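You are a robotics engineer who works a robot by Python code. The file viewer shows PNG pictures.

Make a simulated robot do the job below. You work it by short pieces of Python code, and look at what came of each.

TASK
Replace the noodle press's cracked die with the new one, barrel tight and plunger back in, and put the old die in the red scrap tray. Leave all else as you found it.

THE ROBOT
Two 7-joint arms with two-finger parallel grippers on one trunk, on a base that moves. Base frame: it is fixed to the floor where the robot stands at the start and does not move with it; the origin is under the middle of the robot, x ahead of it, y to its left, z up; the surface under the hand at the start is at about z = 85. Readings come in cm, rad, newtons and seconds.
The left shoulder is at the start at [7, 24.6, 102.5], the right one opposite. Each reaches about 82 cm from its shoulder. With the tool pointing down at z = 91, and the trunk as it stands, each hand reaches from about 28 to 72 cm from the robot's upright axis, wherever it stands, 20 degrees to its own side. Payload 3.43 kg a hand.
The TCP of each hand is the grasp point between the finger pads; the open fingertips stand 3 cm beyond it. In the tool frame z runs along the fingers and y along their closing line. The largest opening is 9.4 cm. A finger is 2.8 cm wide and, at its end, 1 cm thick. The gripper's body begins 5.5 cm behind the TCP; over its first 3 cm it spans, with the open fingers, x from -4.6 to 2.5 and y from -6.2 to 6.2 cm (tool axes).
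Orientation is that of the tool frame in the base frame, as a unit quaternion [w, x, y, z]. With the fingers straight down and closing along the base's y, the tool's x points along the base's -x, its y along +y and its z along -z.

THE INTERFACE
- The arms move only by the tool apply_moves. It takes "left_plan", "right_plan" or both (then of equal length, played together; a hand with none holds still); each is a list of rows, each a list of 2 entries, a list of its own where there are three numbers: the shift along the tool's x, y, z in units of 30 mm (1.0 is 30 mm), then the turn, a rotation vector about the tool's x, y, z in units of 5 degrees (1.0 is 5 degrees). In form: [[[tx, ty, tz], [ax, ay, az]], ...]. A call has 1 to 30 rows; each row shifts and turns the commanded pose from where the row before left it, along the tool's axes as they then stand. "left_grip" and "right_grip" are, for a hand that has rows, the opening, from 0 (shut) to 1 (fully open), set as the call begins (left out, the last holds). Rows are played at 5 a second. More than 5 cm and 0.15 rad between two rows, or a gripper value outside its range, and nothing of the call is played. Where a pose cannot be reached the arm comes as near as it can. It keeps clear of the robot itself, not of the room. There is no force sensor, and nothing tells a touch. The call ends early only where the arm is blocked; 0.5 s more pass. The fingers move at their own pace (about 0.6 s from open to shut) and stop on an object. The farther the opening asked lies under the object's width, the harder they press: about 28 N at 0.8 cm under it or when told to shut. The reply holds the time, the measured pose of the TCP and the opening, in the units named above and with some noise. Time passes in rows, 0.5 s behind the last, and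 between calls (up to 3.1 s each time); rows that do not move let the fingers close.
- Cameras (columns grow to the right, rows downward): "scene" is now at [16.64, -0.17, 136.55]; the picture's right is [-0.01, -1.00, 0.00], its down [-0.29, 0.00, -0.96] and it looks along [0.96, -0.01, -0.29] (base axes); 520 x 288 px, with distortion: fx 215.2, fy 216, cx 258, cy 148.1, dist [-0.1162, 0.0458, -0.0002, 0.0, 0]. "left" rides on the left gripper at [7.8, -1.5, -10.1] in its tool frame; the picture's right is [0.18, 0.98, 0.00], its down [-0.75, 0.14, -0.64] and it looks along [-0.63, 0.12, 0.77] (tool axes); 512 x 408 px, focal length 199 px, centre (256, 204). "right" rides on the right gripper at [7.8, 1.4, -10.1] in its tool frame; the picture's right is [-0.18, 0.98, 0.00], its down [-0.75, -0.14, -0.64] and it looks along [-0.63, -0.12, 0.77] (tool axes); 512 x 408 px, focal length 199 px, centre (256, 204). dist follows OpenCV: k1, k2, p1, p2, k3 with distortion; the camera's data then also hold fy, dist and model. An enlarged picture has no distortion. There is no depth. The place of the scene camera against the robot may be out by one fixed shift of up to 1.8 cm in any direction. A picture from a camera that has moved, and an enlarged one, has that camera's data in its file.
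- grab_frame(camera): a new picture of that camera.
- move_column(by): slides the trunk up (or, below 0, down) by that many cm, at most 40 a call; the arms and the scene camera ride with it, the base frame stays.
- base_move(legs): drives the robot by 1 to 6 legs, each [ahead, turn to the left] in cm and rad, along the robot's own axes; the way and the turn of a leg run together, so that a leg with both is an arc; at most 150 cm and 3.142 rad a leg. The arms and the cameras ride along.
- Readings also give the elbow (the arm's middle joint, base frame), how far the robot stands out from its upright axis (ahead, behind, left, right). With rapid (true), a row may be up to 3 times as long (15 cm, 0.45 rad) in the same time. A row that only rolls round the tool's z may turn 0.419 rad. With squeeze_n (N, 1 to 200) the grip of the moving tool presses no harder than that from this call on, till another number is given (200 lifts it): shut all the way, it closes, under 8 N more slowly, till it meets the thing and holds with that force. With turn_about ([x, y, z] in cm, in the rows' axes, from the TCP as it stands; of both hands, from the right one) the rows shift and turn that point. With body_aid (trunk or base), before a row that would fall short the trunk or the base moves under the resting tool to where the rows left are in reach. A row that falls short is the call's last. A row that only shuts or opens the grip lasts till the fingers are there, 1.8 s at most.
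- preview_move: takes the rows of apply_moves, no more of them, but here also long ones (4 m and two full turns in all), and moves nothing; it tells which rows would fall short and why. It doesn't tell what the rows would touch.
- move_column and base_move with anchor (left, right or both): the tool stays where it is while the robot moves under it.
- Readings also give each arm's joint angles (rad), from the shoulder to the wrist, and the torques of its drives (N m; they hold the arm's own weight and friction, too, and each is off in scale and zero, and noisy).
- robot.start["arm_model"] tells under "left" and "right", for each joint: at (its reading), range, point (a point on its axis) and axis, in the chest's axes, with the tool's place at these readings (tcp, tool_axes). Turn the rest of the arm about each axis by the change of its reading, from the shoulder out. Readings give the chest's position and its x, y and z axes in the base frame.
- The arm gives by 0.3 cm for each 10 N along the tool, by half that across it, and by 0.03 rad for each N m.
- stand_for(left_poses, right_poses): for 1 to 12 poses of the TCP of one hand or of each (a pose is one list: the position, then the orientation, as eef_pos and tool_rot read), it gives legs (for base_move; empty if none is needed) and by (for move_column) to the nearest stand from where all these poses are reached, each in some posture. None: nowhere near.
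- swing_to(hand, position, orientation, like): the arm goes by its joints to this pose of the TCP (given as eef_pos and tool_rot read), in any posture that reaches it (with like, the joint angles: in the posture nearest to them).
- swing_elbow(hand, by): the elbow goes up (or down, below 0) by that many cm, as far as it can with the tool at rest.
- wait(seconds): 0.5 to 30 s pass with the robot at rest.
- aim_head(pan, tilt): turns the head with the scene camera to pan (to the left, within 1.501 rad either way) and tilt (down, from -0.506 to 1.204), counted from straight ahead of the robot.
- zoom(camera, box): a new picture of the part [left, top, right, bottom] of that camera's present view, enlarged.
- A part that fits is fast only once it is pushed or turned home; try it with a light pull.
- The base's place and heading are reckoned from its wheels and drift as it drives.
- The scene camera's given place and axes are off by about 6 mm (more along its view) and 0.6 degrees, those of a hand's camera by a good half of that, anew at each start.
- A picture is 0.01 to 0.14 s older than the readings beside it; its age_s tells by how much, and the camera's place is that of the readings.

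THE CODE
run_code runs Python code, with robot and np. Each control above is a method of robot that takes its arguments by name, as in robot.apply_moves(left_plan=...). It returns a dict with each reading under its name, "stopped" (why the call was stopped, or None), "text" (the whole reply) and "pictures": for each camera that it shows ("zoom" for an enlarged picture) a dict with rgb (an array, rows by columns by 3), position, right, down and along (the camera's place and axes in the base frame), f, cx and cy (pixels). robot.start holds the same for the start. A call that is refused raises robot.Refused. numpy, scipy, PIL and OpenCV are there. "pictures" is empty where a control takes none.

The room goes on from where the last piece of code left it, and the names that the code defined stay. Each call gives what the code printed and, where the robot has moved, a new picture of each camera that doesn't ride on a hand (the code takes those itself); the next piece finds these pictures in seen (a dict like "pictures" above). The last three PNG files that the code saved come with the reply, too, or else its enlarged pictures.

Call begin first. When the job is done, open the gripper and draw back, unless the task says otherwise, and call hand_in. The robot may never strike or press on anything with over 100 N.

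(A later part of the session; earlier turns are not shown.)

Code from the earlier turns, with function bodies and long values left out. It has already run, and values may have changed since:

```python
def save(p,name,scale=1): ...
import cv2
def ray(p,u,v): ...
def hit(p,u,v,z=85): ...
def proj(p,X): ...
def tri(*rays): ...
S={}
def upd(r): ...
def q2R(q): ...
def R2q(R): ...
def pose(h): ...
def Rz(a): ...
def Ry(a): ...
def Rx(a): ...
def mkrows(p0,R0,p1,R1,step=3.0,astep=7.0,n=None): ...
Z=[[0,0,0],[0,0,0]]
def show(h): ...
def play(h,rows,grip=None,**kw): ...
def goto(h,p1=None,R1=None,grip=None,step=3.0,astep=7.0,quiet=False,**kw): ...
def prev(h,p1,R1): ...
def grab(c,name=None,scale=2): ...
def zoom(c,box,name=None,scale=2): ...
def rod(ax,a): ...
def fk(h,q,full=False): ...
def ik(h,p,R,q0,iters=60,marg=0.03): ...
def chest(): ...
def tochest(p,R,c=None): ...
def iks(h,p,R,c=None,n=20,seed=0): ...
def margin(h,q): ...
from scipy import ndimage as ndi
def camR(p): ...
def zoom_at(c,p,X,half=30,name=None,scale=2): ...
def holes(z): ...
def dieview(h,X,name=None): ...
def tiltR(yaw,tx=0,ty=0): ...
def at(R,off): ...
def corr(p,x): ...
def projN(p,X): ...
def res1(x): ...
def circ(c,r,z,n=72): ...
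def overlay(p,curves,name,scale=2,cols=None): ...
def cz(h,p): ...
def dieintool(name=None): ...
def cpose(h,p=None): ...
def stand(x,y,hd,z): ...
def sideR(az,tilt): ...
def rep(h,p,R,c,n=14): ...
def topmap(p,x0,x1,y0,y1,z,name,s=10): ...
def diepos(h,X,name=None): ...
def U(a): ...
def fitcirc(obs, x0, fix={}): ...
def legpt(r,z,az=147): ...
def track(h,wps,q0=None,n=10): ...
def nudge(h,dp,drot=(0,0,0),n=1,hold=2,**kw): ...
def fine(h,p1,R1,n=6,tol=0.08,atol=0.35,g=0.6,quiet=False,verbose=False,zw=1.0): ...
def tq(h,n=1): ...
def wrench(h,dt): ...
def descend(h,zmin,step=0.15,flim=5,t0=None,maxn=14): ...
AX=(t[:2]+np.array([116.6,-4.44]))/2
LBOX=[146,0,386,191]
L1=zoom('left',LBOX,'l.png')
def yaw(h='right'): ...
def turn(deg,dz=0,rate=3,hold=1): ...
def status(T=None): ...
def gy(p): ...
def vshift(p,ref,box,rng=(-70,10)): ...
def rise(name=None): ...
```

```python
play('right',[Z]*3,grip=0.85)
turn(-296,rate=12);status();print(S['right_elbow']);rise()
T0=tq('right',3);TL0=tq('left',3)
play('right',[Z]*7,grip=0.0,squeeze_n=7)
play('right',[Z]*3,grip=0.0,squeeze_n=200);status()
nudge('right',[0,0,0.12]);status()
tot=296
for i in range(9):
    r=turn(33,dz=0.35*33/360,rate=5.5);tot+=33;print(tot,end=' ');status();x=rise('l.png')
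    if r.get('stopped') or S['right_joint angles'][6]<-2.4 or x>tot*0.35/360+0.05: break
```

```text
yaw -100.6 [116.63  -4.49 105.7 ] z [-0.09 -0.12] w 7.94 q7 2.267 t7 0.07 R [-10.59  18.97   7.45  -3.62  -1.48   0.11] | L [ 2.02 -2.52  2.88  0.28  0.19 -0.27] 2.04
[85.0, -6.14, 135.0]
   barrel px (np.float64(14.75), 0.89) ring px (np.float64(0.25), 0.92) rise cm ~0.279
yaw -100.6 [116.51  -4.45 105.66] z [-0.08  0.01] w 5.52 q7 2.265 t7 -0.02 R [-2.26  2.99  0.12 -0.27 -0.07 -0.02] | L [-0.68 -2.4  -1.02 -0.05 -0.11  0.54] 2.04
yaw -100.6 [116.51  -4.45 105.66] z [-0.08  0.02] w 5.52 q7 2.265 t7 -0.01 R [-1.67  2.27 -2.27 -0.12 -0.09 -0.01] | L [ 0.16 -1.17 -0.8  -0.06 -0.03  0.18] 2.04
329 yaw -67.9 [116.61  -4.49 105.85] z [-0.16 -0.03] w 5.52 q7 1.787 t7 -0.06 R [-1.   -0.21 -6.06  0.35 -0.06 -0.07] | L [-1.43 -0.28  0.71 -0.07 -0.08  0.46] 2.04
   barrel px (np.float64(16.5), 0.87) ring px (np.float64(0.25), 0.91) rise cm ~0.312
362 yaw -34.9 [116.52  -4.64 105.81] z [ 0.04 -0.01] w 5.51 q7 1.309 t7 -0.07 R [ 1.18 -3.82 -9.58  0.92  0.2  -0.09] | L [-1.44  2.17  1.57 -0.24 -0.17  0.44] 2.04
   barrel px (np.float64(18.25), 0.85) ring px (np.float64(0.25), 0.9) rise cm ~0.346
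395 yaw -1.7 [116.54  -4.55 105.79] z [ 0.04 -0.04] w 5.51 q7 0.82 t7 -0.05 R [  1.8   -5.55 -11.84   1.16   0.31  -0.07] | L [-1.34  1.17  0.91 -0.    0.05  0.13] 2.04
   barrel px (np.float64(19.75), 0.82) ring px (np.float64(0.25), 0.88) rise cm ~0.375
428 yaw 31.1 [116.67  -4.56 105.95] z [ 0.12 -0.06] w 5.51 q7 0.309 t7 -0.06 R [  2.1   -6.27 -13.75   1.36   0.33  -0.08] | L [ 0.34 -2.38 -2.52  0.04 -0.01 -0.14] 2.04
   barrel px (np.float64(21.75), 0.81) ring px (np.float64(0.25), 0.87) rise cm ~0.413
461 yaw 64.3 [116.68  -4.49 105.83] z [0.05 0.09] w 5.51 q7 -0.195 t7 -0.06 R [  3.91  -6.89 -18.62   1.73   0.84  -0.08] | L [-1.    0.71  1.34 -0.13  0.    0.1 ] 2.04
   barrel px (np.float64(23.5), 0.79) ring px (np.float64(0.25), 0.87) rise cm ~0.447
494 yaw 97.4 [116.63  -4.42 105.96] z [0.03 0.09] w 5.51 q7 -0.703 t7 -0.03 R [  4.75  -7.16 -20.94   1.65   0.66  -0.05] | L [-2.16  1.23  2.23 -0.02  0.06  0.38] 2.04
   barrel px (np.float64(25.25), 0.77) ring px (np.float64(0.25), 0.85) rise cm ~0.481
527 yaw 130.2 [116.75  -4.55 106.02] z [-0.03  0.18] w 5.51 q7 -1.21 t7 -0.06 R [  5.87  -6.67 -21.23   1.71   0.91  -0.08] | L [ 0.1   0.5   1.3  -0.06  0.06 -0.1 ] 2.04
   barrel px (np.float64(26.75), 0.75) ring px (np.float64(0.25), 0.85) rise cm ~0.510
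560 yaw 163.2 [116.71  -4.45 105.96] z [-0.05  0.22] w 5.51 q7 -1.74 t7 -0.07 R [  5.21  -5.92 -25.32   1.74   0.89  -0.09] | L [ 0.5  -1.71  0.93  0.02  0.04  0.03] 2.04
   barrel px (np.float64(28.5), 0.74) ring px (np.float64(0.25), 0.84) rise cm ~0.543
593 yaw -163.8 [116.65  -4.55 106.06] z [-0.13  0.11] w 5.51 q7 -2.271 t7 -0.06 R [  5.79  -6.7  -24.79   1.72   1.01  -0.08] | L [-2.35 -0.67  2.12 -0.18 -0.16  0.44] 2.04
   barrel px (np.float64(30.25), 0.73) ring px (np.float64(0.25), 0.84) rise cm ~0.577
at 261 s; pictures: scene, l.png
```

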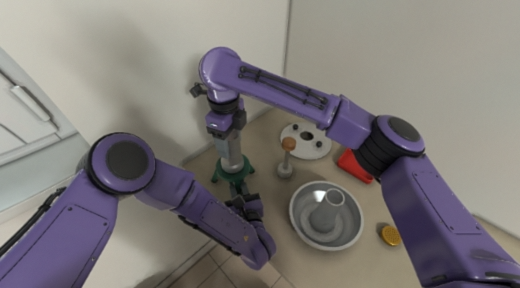

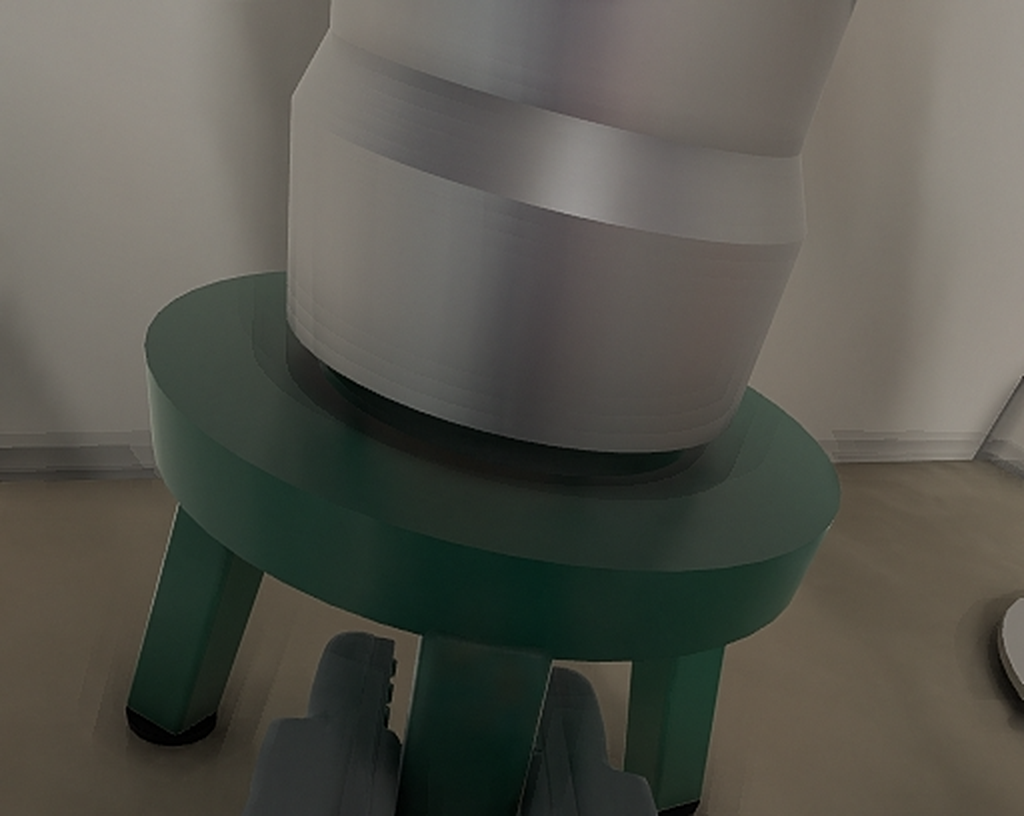

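```python
T0=tq('right',3)
nudge('right',[0,0,0.12]);status();x=rise()
nudge('right',[0,0,0.12]);status();x=rise('l.png')
```

```text
yaw -163.7 [116.67  -4.56 106.06] z [-0.17  0.14] w 5.51 q7 -2.272 t7 0.02 R [ 0.22  0.24 -3.02 -0.03  0.11  0.02] | L [-1.68 -0.61  2.23 -0.18 -0.18  0.53] 2.04
   barrel px (np.float64(30.25), 0.73) ring px (np.float64(0.25), 0.85) rise cm ~0.577
yaw -163.7 [116.69  -4.58 106.07] z [-0.22  0.18] w 5.51 q7 -2.272 t7 0.03 R [ 1.02  0.44 -7.01 -0.06 -0.21  0.03] | L [-1.99 -1.59  3.3   0.26  0.1   0.3 ] 2.04
   barrel px (np.float64(30.25), 0.73) ring px (np.float64(0.5), 0.85) rise cm ~0.572
at 263 s; pictures: scene, l.png
```

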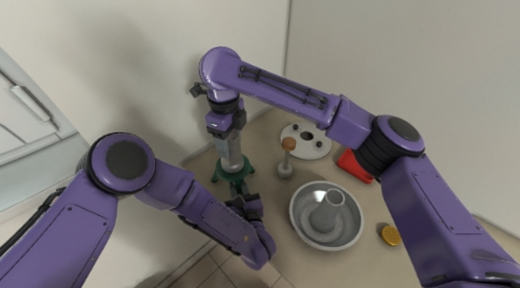

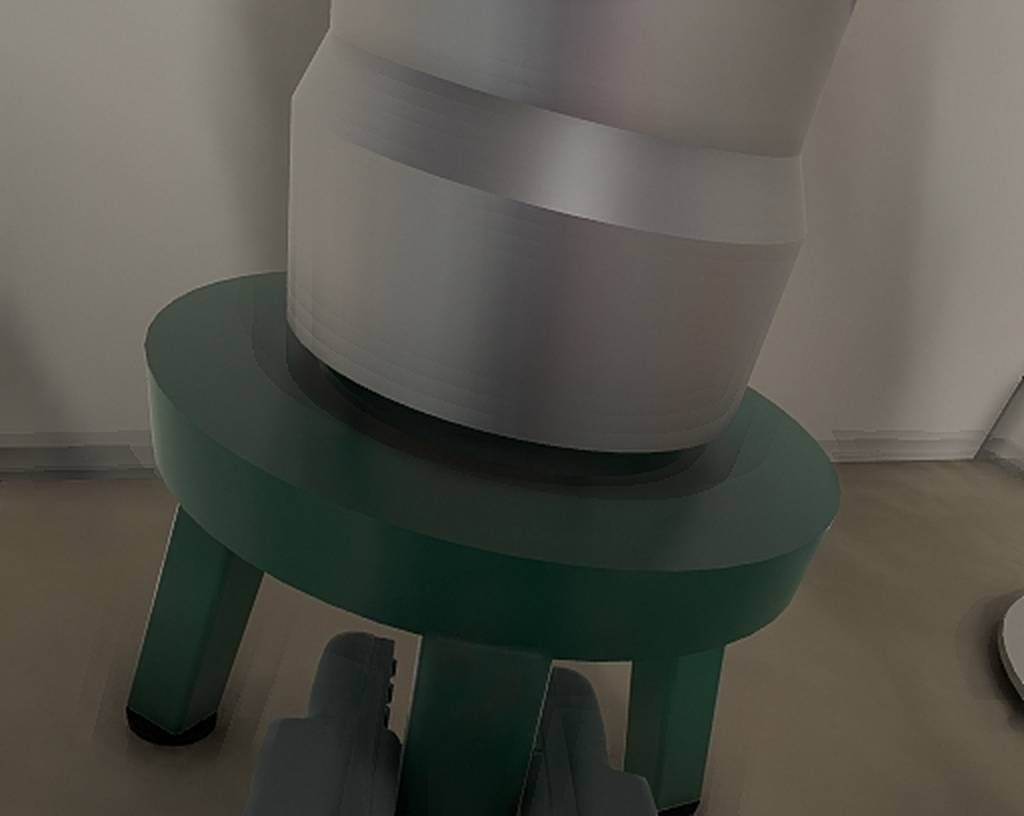

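```python
nudge('right',[0,0,-0.36])
play('right',[Z]*3,grip=0.85)
turn(-297,rate=12);print(S['right_elbow'],cpose('right')[0]);rise()
T0=tq('right',3);TL0=tq('left',3)
play('right',[Z]*7,grip=0.0,squeeze_n=7)
play('right',[Z]*3,grip=0.0,squeeze_n=200);status()
nudge('right',[0,0,0.24]);status();x0=rise();tot0=tot
for i in range(14):
    r=turn(21,dz=0.35*21/360,rate=5.3);tot+=21;print(tot,end=' ');status();x=rise('l.png')
    if r.get('stopped') or S['right_joint angles'][6]<-2.4 or x>x0+(tot-tot0)*0.36/360+0.04: break
```

```text
[84.22, -5.77, 135.08] [116.67  -4.51 106.37]
   barrel px (np.float64(30.5), 0.74) ring px (np.float64(0.5), 0.84) rise cm ~0.577
yaw -100.7 [116.59  -4.42 106.27] z [-0.06  0.06] w 5.55 q7 2.267 t7 -0.06 R [-1.81  3.55  0.82 -0.18  0.08 -0.06] | L [ 0.91  0.83 -1.05 -0.29 -0.22  0.01] 2.04
yaw -100.7 [116.59  -4.41 106.27] z [-0.04  0.05] w 5.55 q7 2.269 t7 -0.05 R [-0.43  1.54 -4.91 -0.01  0.07 -0.05] | L [-0.02  4.73  2.37 -0.16  0.04 -0.32] 2.04
   barrel px (np.float64(30.25), 0.74) ring px (np.float64(0.5), 0.84) rise cm ~0.572
614 yaw -79.7 [116.49  -4.51 106.46] z [-0.03  0.03] w 5.55 q7 1.967 t7 -0.12 R [ 1.    0.03 -9.66  0.41  0.38 -0.13] | L [-0.56  3.88  2.47 -0.26 -0.06 -0.2 ] 2.04
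   barrel px (np.float64(31.5), 0.73) ring px (np.float64(0.5), 0.84) rise cm ~0.596
635 yaw -58.8 [116.55  -4.52 106.49] z [-0.14  0.03] w 5.55 q7 1.663 t7 -0.09 R [  1.52  -2.09 -10.82   0.71   0.55  -0.1 ] | L [-0.78  3.76  2.43 -0.34 -0.22  0.14] 2.04
   barrel px (np.float64(32.5), 0.72) ring px (np.float64(0.5), 0.84) rise cm ~0.615
656 yaw -37.7 [116.56  -4.52 106.35] z [0.01 0.05] w 5.55 q7 1.353 t7 -0.10 R [  2.41  -2.65 -11.79   0.91   0.46  -0.11] | L [-0.19  2.43  1.86 -0.12 -0.07 -0.19] 2.04
   barrel px (np.float64(33.5), 0.71) ring px (np.float64(0.5), 0.84) rise cm ~0.635
677 yaw -16.9 [116.53  -4.52 106.38] z [-0.01 -0.05] w 5.55 q7 1.045 t7 -0.11 R [  2.27  -4.02 -14.06   1.13   0.32  -0.13] | L [-1.19  2.83  2.12 -0.12  0.01 -0.2 ] 2.04
   barrel px (np.float64(34.75), 0.7) ring px (np.float64(0.5), 0.84) rise cm ~0.659
698 yaw 4.1 [116.52  -4.57 106.39] z [-0.13  0.04] w 5.55 q7 0.728 t7 -0.06 R [  3.2   -4.16 -14.93   1.26   0.55  -0.07] | L [ 0.16  0.99  1.4   0.08  0.2  -0.39] 2.04
   barrel px (np.float64(35.75), 0.69) ring px (np.float64(0.5), 0.84) rise cm ~0.678
719 yaw 25.2 [116.71  -4.55 106.52] z [ 0.04 -0.  ] w 5.55 q7 0.408 t7 -0.09 R [  3.66  -5.31 -18.93   1.38   0.59  -0.11] | L [ 0.15  2.89  3.13 -0.1   0.16 -0.34] 2.04
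   barrel px (np.float64(37.25), 0.69) ring px (np.float64(0.5), 0.85) rise cm ~0.707
740 yaw 46.3 [116.73  -4.68 106.62] z [-0.29  0.4 ] w 5.54 q7 0.084 t7 -0.08 R [  3.2   -7.01 -14.13   1.58   0.52  -0.1 ] | L [-0.91  0.93  1.6  -0.1   0.01  0.07] 2.04
   barrel px (np.float64(49.5), 0.62) ring px (np.float64(0.75), 0.85) rise cm ~0.938
at 284 s; pictures: scene, l.png
```

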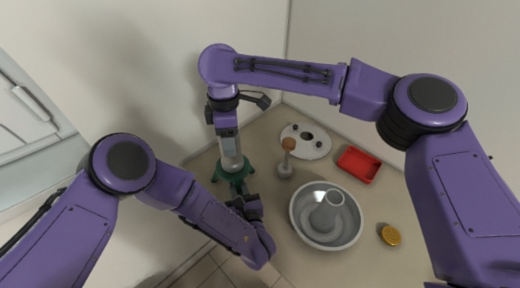

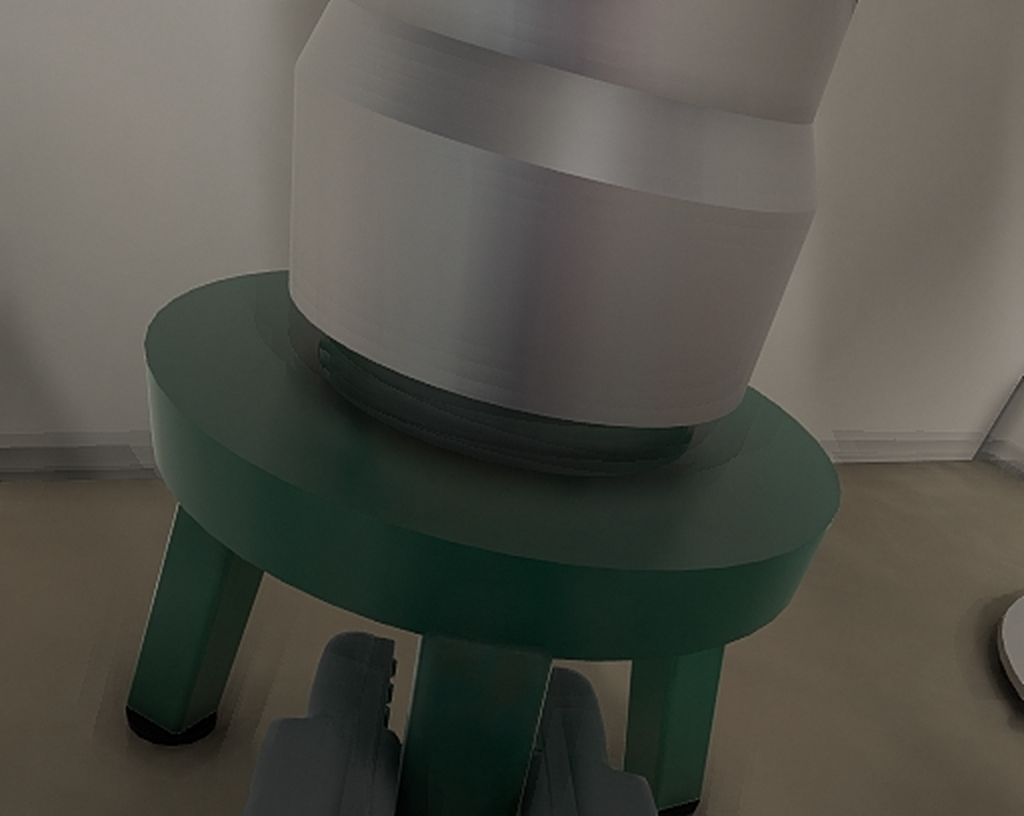

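```python
BF=cpose('right');T0=tq('right',3);print(BF)
BR0=cz('right',zoom('right',[156,90,356,250],'r.png'))
LUP=[]
for i in range(4):
    nudge('right',[0,0,0.6],n=2);status();LUP.append((cpose('right')[0],zoom('left',LBOX)))
save(LUP[1][1],'l0.png',2);save(LUP[3][1],'l1.png',2)
```

```text
(array([116.73,  -4.68, 106.62]), array([[-0.69, -0.72, -0.  ],
       [-0.72,  0.69,  0.01],
       [-0.  ,  0.01, -1.  ]]))
yaw 46.3 [116.63  -4.61 107.54] z [-0.24  0.12] w 5.54 q7 0.087 t7 0.04 R [ 1.26 -1.32  0.23  0.    0.15  0.04] | L [ 1.16  2.04  0.65  0.15  0.24 -0.77] 2.04
yaw 46.4 [116.82  -4.62 107.98] z [-0.19  0.11] w 5.54 q7 0.087 t7 0.00 R [ 0.23 -0.82  0.1  -0.11 -0.02  0.  ] | L [-1.21  2.53  1.58 -0.37 -0.31  0.41] 2.04
yaw 46.4 [116.71  -4.67 108.52] z [-0.11  0.13] w 5.54 q7 0.101 t7 0.04 R [ 0.19 -0.8   0.1  -0.1  -0.04  0.04] | L [ 0.27  2.71  0.23  0.01  0.17 -0.73] 2.04
yaw 46.5 [116.74  -4.69 109.25] z [-0.13  0.09] w 5.54 q7 0.101 t7 0.02 R [-0.05 -0.87  0.61 -0.14  0.    0.02] | L [-1.48  2.92  1.01 -0.35 -0.4   0.27] 2.04
at 288 s; pictures: scene, r.png, l0.png, l1.png
```

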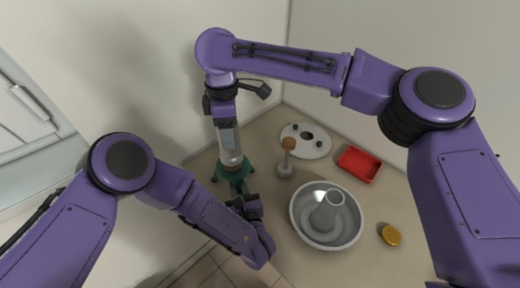

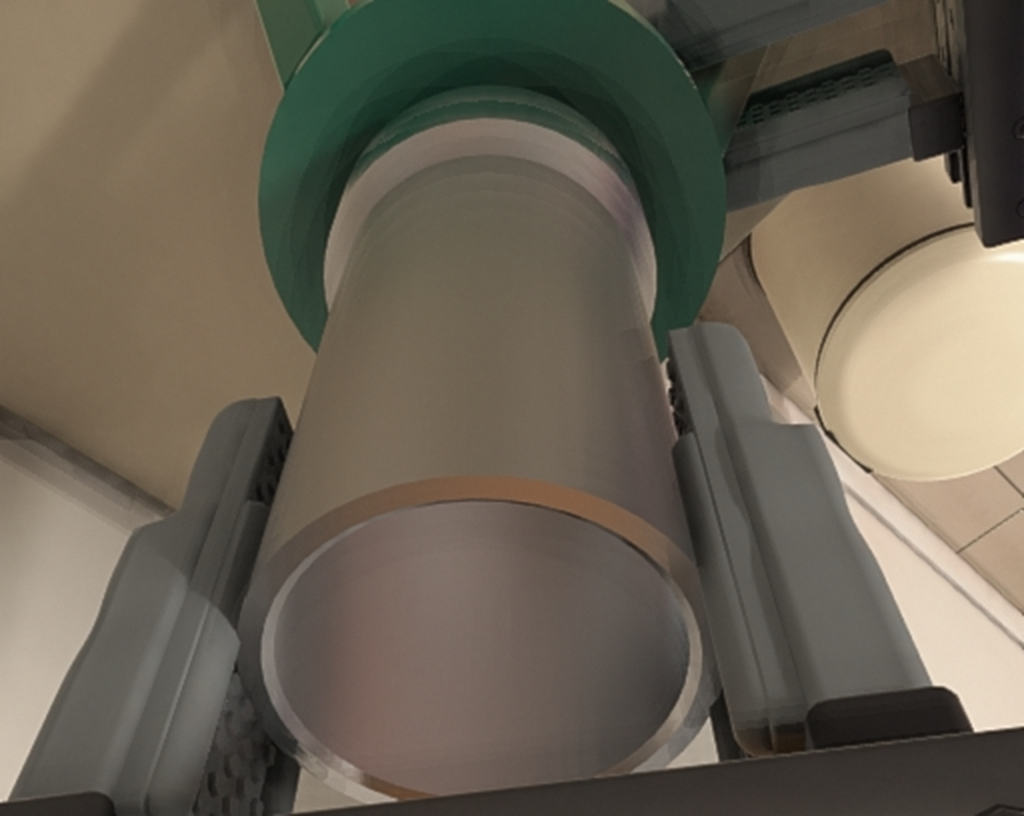

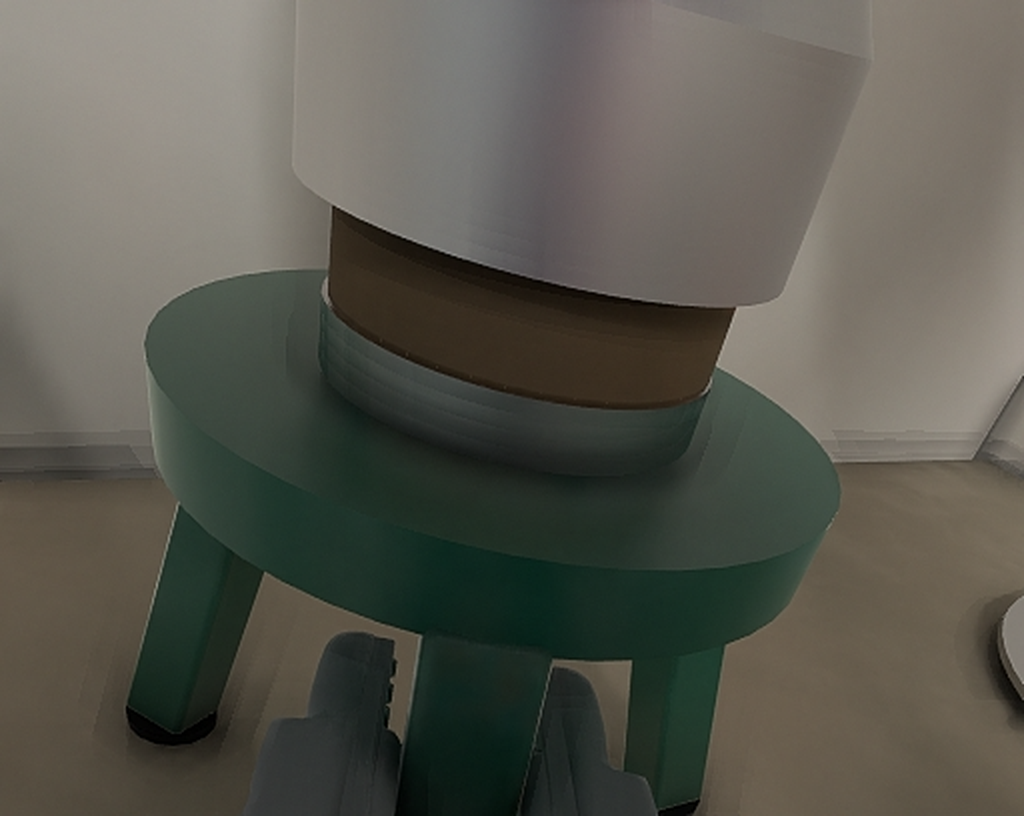

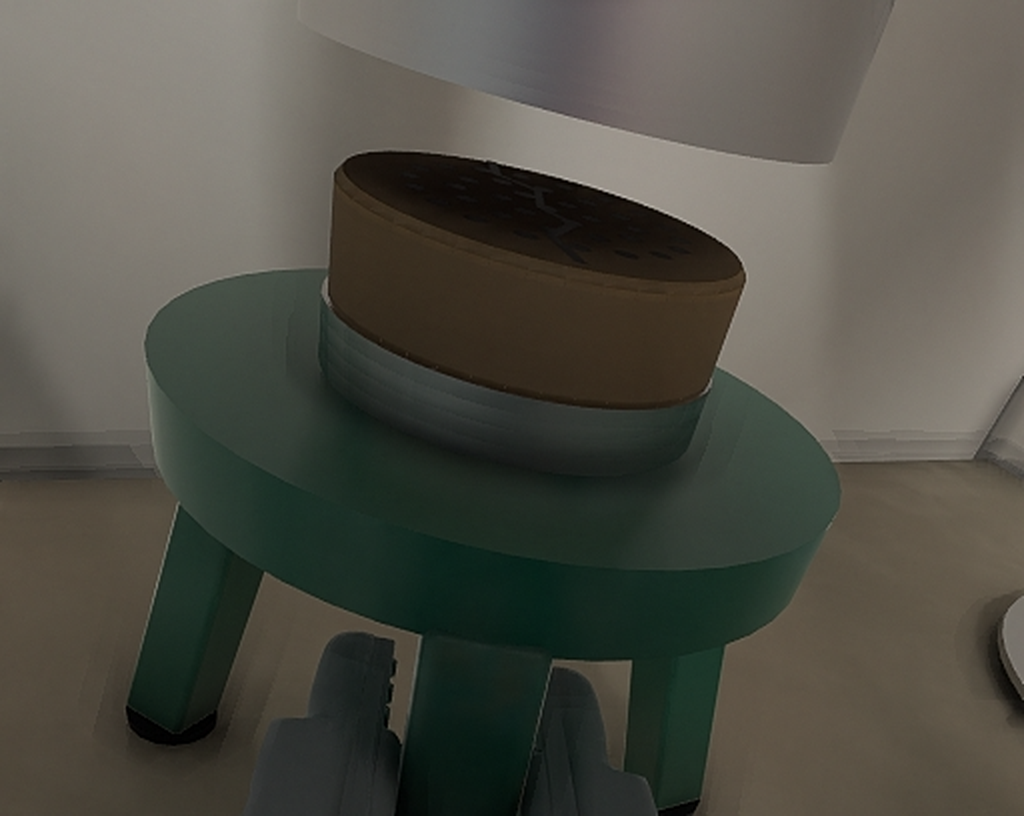

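```python
OLDL=LUP[3][1]
nudge('right',[0,0,7],n=6)
OLDL2=zoom('left',LBOX)
BAR=np.array([75.0,-31.0]);Rbar=tiltR(-50)
print(prev('right',[*BAR,114],Rbar)['text'])
goto('right',[97,-15,116],tiltR(0))
goto('right',[*BAR,112],Rbar)
if S['right_elbow'][2]<118: upd(robot.swing_elbow(hand='right',by=8));show('right')
goto('right',[*BAR,98],Rbar,step=2)
robot.aim_head(pan=-0.6,tilt=0.9)
ps=grab('scene');zoom_at('scene',ps,[*BAR,92],80,'zs.png');grab('right','r.png')
```

```text
every row is in reach
right p [ 96.94 -14.8  115.88] z [ 0. -0. -1.] y [-0.  1. -0.] w 5.54 q [ 2.33  0.85  1.11  1.88 -0.47 -1.9   0.77] elb [63.03, -17.19, 133.86]
   err [-0.06  0.2  -0.12] ang [-0.23 -0.23  0.11]
right p [ 75.   -31.14 112.18] z [ 0. -0. -1.] y [ 0.76  0.65 -0.  ] w 5.54 q [ 2.63  1.58  0.81  1.88 -0.61 -2.36  1.3 ] elb [47.6, -14.65, 121.57]
   err [ 0.   -0.14  0.18] ang [-0.26 -0.01  0.2 ]
right p [ 75.01 -30.92  98.  ] z [-0.    0.01 -1.  ] y [0.77 0.64 0.  ] w 5.54 q [ 2.5   1.67  0.59  1.93 -1.06 -1.87  1.01] elb [46.11, -13.64, 118.56]
   err [0.01 0.08 0.  ] ang [ 0.35  0.21 -0.16]
at 298 s; pictures: scene, zs.png, r.png
```

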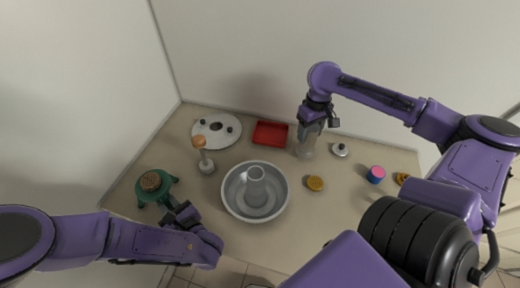

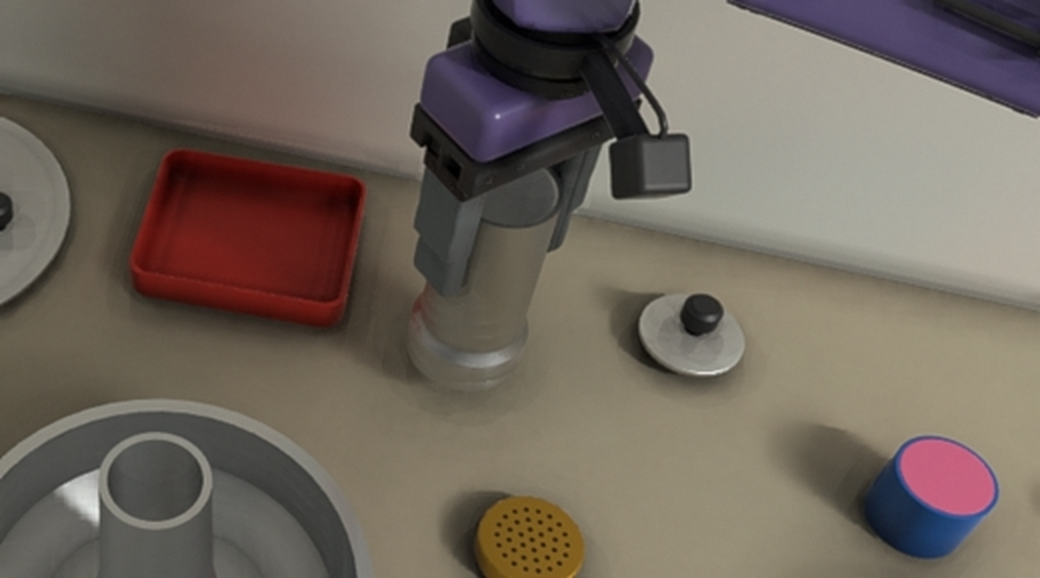

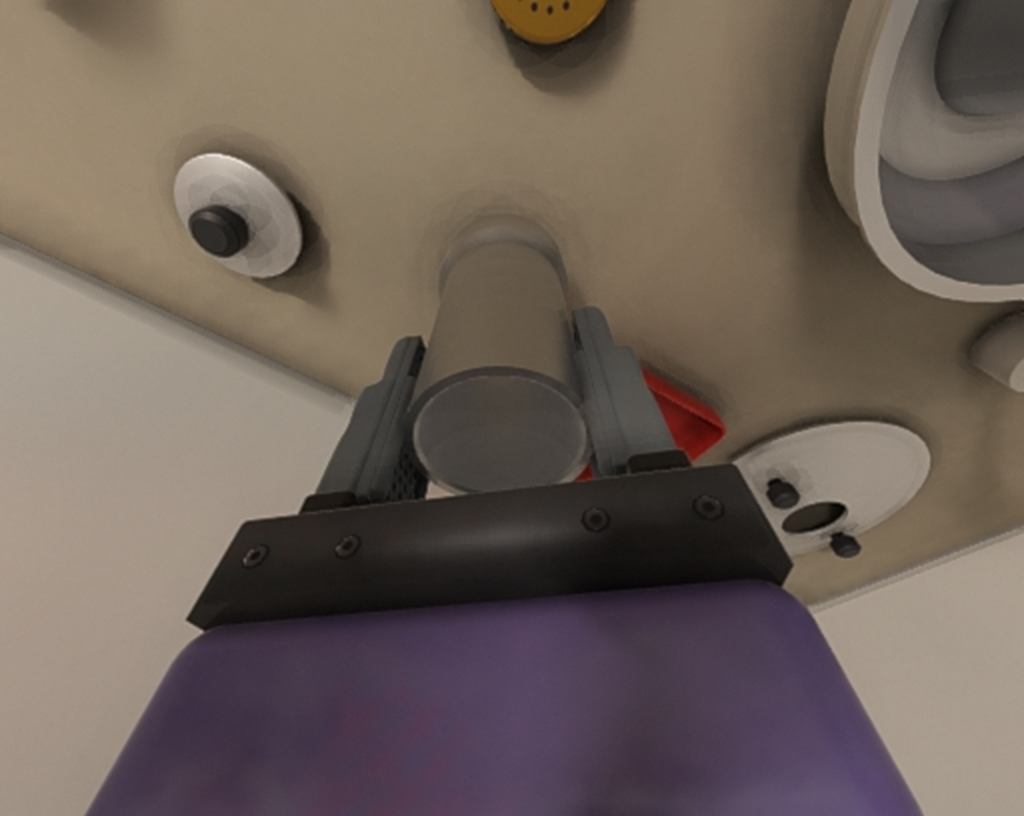

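```python
BAR=np.array([74.3,-31.7])
goto('right',[*BAR,96.3],Rbar,step=1)
p,w=descend('right',94.6,0.15,4)
BARZ=cpose('right');print(BARZ)
if w[2]>4:
    nudge('right',[0,0,0.1],hold=1)
    play('right',[Z]*4,grip=0.85)
    nudge('right',[0,0,8],n=6)
    p=grab('right');BARV=cz('right',zoom_at('right',p,[*BAR,94],70,'z1.png'))
```

```text
right p [ 74.33 -31.72  96.25] z [ 0. -0. -1.] y [ 0.77  0.64 -0.  ] w 5.54 q [ 2.48  1.67  0.56  1.9  -1.12 -1.81  0.96] elb [46.28, -13.32, 118.01]
   err [ 0.03 -0.02 -0.05] ang [-0.15 -0.06 -0.46]
[ 74.39 -31.6   96.11] F [-1.35  0.62  1.14] M [-0.1  -0.15 -0.04]
[ 74.32 -31.59  96.07] F [-1.33  0.12  1.82] M [ 0.15 -0.07 -0.03]
[ 74.27 -31.71  95.8 ] F [-1.73  0.98  1.83] M [-0.05 -0.2  -0.03]
[ 74.22 -31.71  95.81] F [-1.   -0.28  1.43] M [ 0.15 -0.07 -0.05]
[ 74.3  -31.72  95.48] F [-1.65  1.23  1.93] M [-0.09 -0.19 -0.03]
[ 74.31 -31.62  95.37] F [-1.77  0.04  2.77] M [-0.01 -0.17 -0.02]
[ 74.3  -31.6   95.37] F [-1.95 -1.27  8.18] M [ 0.08 -0.3  -0.  ]
(array([ 74.3 , -31.6 ,  95.37]), array([[-0.64,  0.77, -0.  ],
       [ 0.77,  0.64, -0.  ],
       [-0.  , -0.  , -1.  ]]))
at 307 s; pictures: scene, z1.png
```

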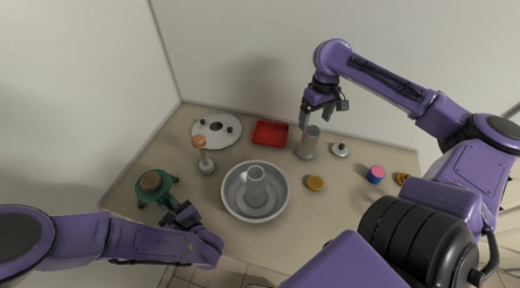

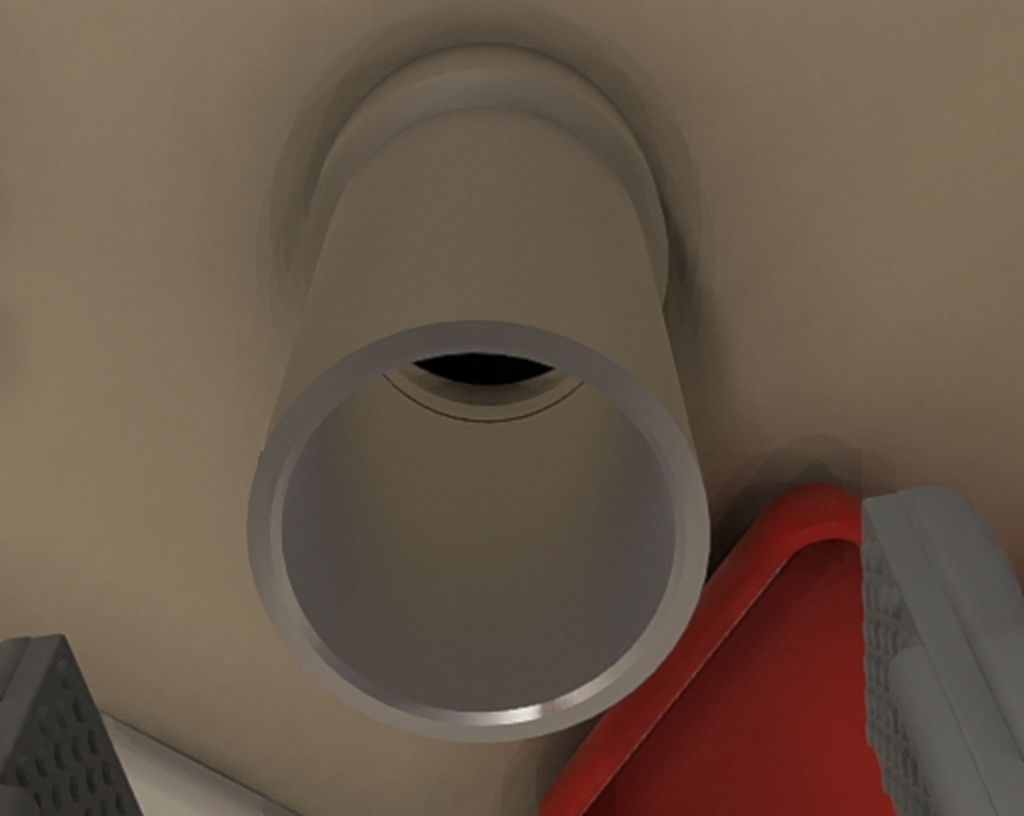

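```python
goto('right',[87,-33,108],tiltR(-50))
p=grab('right');TRV=cz('right',zoom_at('right',p,[89,-38,86],90));topmap(TRV,78,100,-50,-28,87.4,'m.png',40)
goto('right',[100,-15,113],tiltR(-33))
Rdie=tiltR(-33)
goto('right',[*AX,109],Rdie,grip=0.75)
goto('right',[*AX,104],Rdie,step=1.5)
robot.aim_head(pan=0,tilt=0.85)
p=grab('right');z=zoom_at('right',p,[*AX,97.3],62);OV=cz('right',z)
overlay(OV,[circ(AX,2.6,97.6),circ(AX,4.96,95.32)],'o0.png')
```

```text
right p [ 87.02 -32.87 107.94] z [ 0.  0. -1.] y [0.77 0.64 0.  ] w 8.01 q [ 2.35  1.1   0.75  1.64 -0.7  -1.76  1.04] elb [57.12, -18.16, 129.86]
   err [ 0.02  0.13 -0.06] ang [ 0.1  -0.05 -0.05]
right p [100.08 -15.14 112.97] z [-0.  0. -1.] y [ 0.55  0.84 -0.  ] w 8.01 q [ 2.36  0.7   0.94  1.8  -0.52 -1.67  1.19] elb [67.04, -15.93, 136.26]
   err [ 0.08 -0.14 -0.03] ang [ 0.07  0.22 -0.24]
right p [116.56  -4.5  109.14] z [ 0.  0. -1.] y [0.55 0.84 0.  ] w 7.03 q [ 2.1   0.09  1.06  1.3  -0.45 -1.58  1.28] elb [84.15, -9.38, 134.43]
   err [-0.04 -0.1   0.14] ang [ 0.22 -0.07 -0.24]
right p [116.71  -4.38 104.03] z [ 0.   -0.01 -1.  ] y [ 0.54  0.84 -0.  ] w 7.03 q [ 2.02  0.08  1.02  1.33 -0.56 -1.47  1.26] elb [84.7, -9.86, 132.08]
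   err [0.11 0.02 0.03] ang [-0.43 -0.23  0.37]
at 316 s; pictures: scene, m.png, o0.png
```

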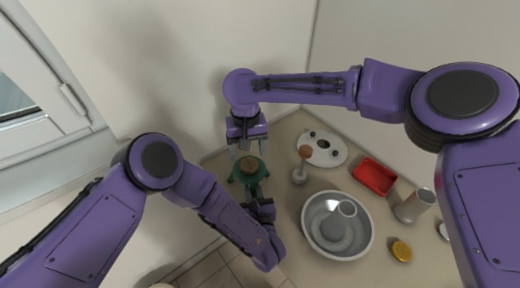

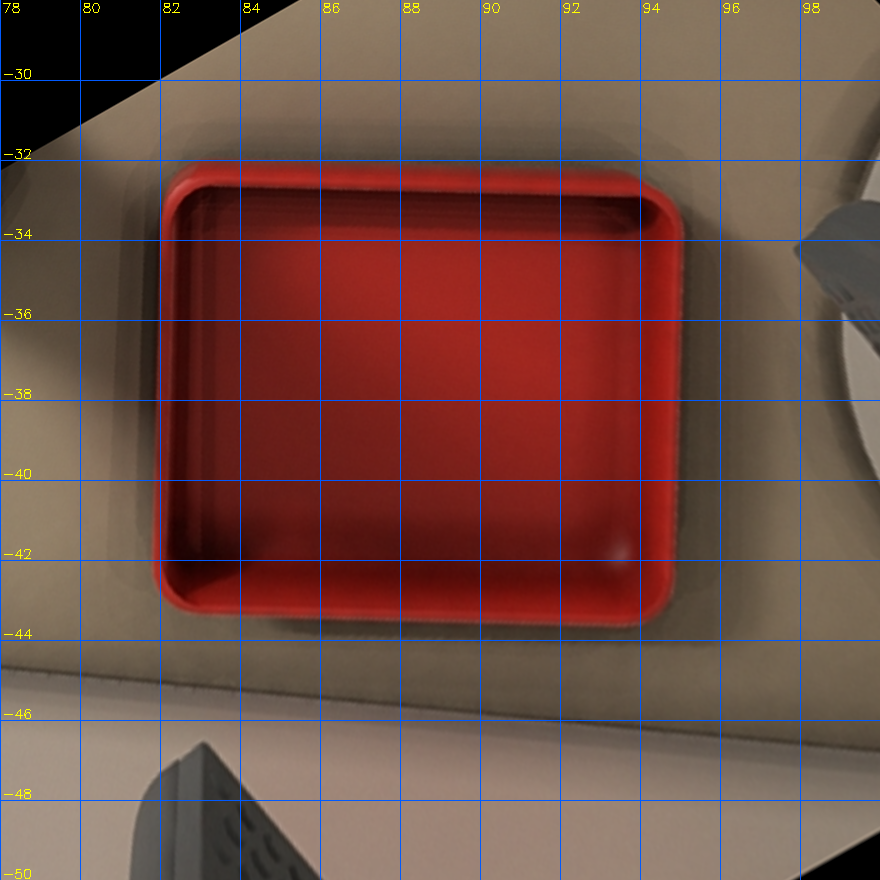

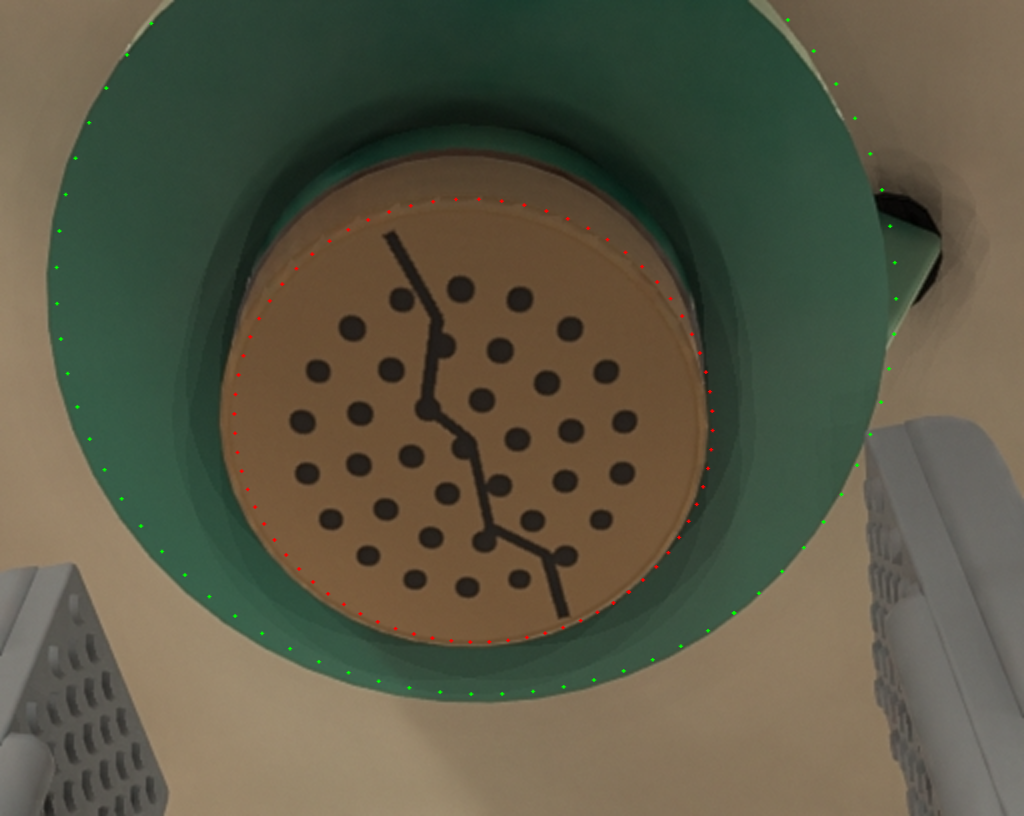

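```python
t=fitcirc([(OV,[(461,289),(520,299),(570,329),(606,371),(624,421),(622,473),(601,519),(519,579),(467,587),(414,579),(368,555),(330,519),(307,473),(302,421),(318,371),(352,328)])],[*AX,97.6,1.782],fix={3:1.782})
OLD=t[:3].copy()
fitcirc([(OV,[(48,290),(887,300),(475,702),(180,575),(780,578),(100,90)])],[*AX,95.3,4.96],fix={3:4.96})
print(cpose('right')[0])
SEAT=(AX+OLD[:2])/2
goto('right',[*SEAT,101],Rdie,step=1,quiet=True)
fine('right',[*SEAT,99.6],Rdie,g=0.5,tol=0.12,n=3)
zoom('left',[106,0,426,255],'l.png');zoom('right',[170,100,340,235],'r.png')
```

```text
[116.62  -4.57  97.5    1.78] rms px 0.34
[116.58  -4.48  95.39   4.96] rms px 1.52
[116.8   -4.4  103.83]
right at [116.66  -4.45  99.58] err [ 0.05  0.03 -0.02] ang [ 0.08  0.08 -0.25] w 7.03 tq [23.29  1.    6.3  -5.52 -0.13  0.16 -0.55] it 1
at 318 s; pictures: scene, l.png, r.png
```

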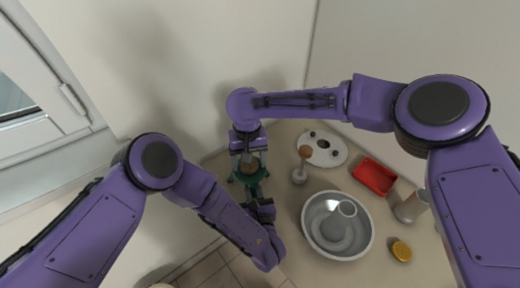

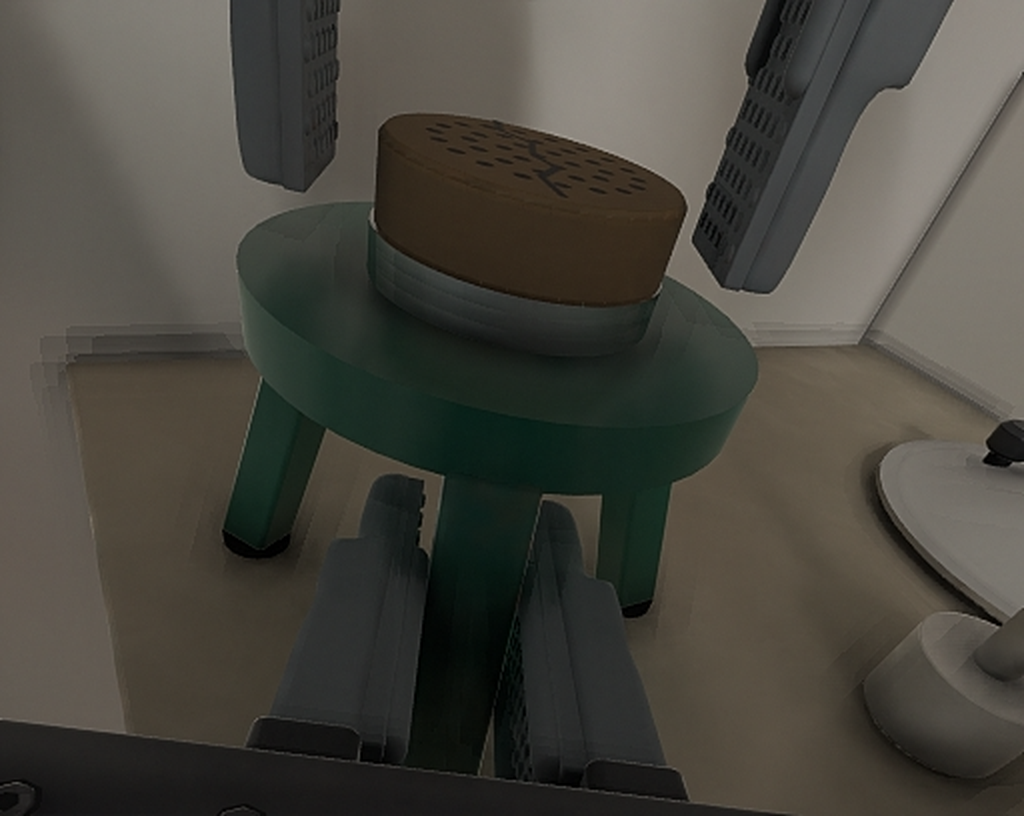

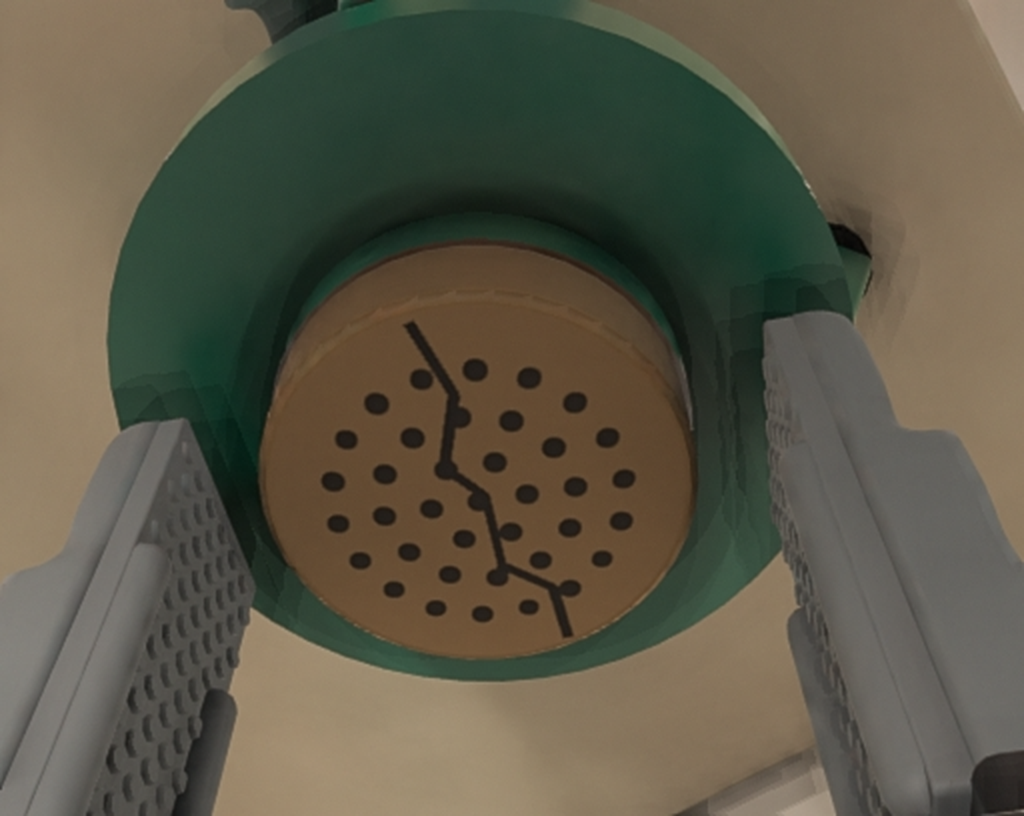

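```python
nudge('right',[0,0,-0.15])
T0=tq('right',3)
play('right',[Z]*8,grip=0.0,squeeze_n=7)
play('right',[Z]*3,grip=0.0,squeeze_n=20);status();DG=cpose('right')
DGL=zoom('left',LBOX,'l0.png');DGR=cz('right',zoom('right',[170,100,340,235]))
nudge('right',[0,0,0.5],n=2);status()
nudge('right',[0,0,2.0],n=4);status()
SEATL=zoom('left',LBOX,'l1.png');zoom('right',[170,100,340,235],'r.png')
```

```text
yaw -33.2 [116.59  -4.46  99.46] z [-0.15  0.09] w 5.31 q7 1.227 t7 -0.04 R [-1.15  0.1   0.58 -0.   -0.19 -0.04] | L [-0.66  0.79  0.5  -0.01  0.15 -0.06] 2.04
yaw -33.3 [116.52  -4.48  99.7 ] z [-0.09  0.02] w 5.31 q7 1.244 t7 -0.01 R [ 0.03 -1.61 -4.68  0.26 -0.17 -0.01] | L [-1.05  4.1   1.8  -0.43 -0.2   0.15] 2.04
yaw -33.4 [116.62  -4.6  101.86] z [-0.05  0.15] w 5.31 q7 1.248 t7 -0.03 R [-0.42 -0.75 -4.77  0.08 -0.32 -0.03] | L [ 1.1   0.04 -0.49 -0.01  0.1  -0.3 ] 2.04
at 325 s; pictures: scene, l0.png, l1.png, r.png
```

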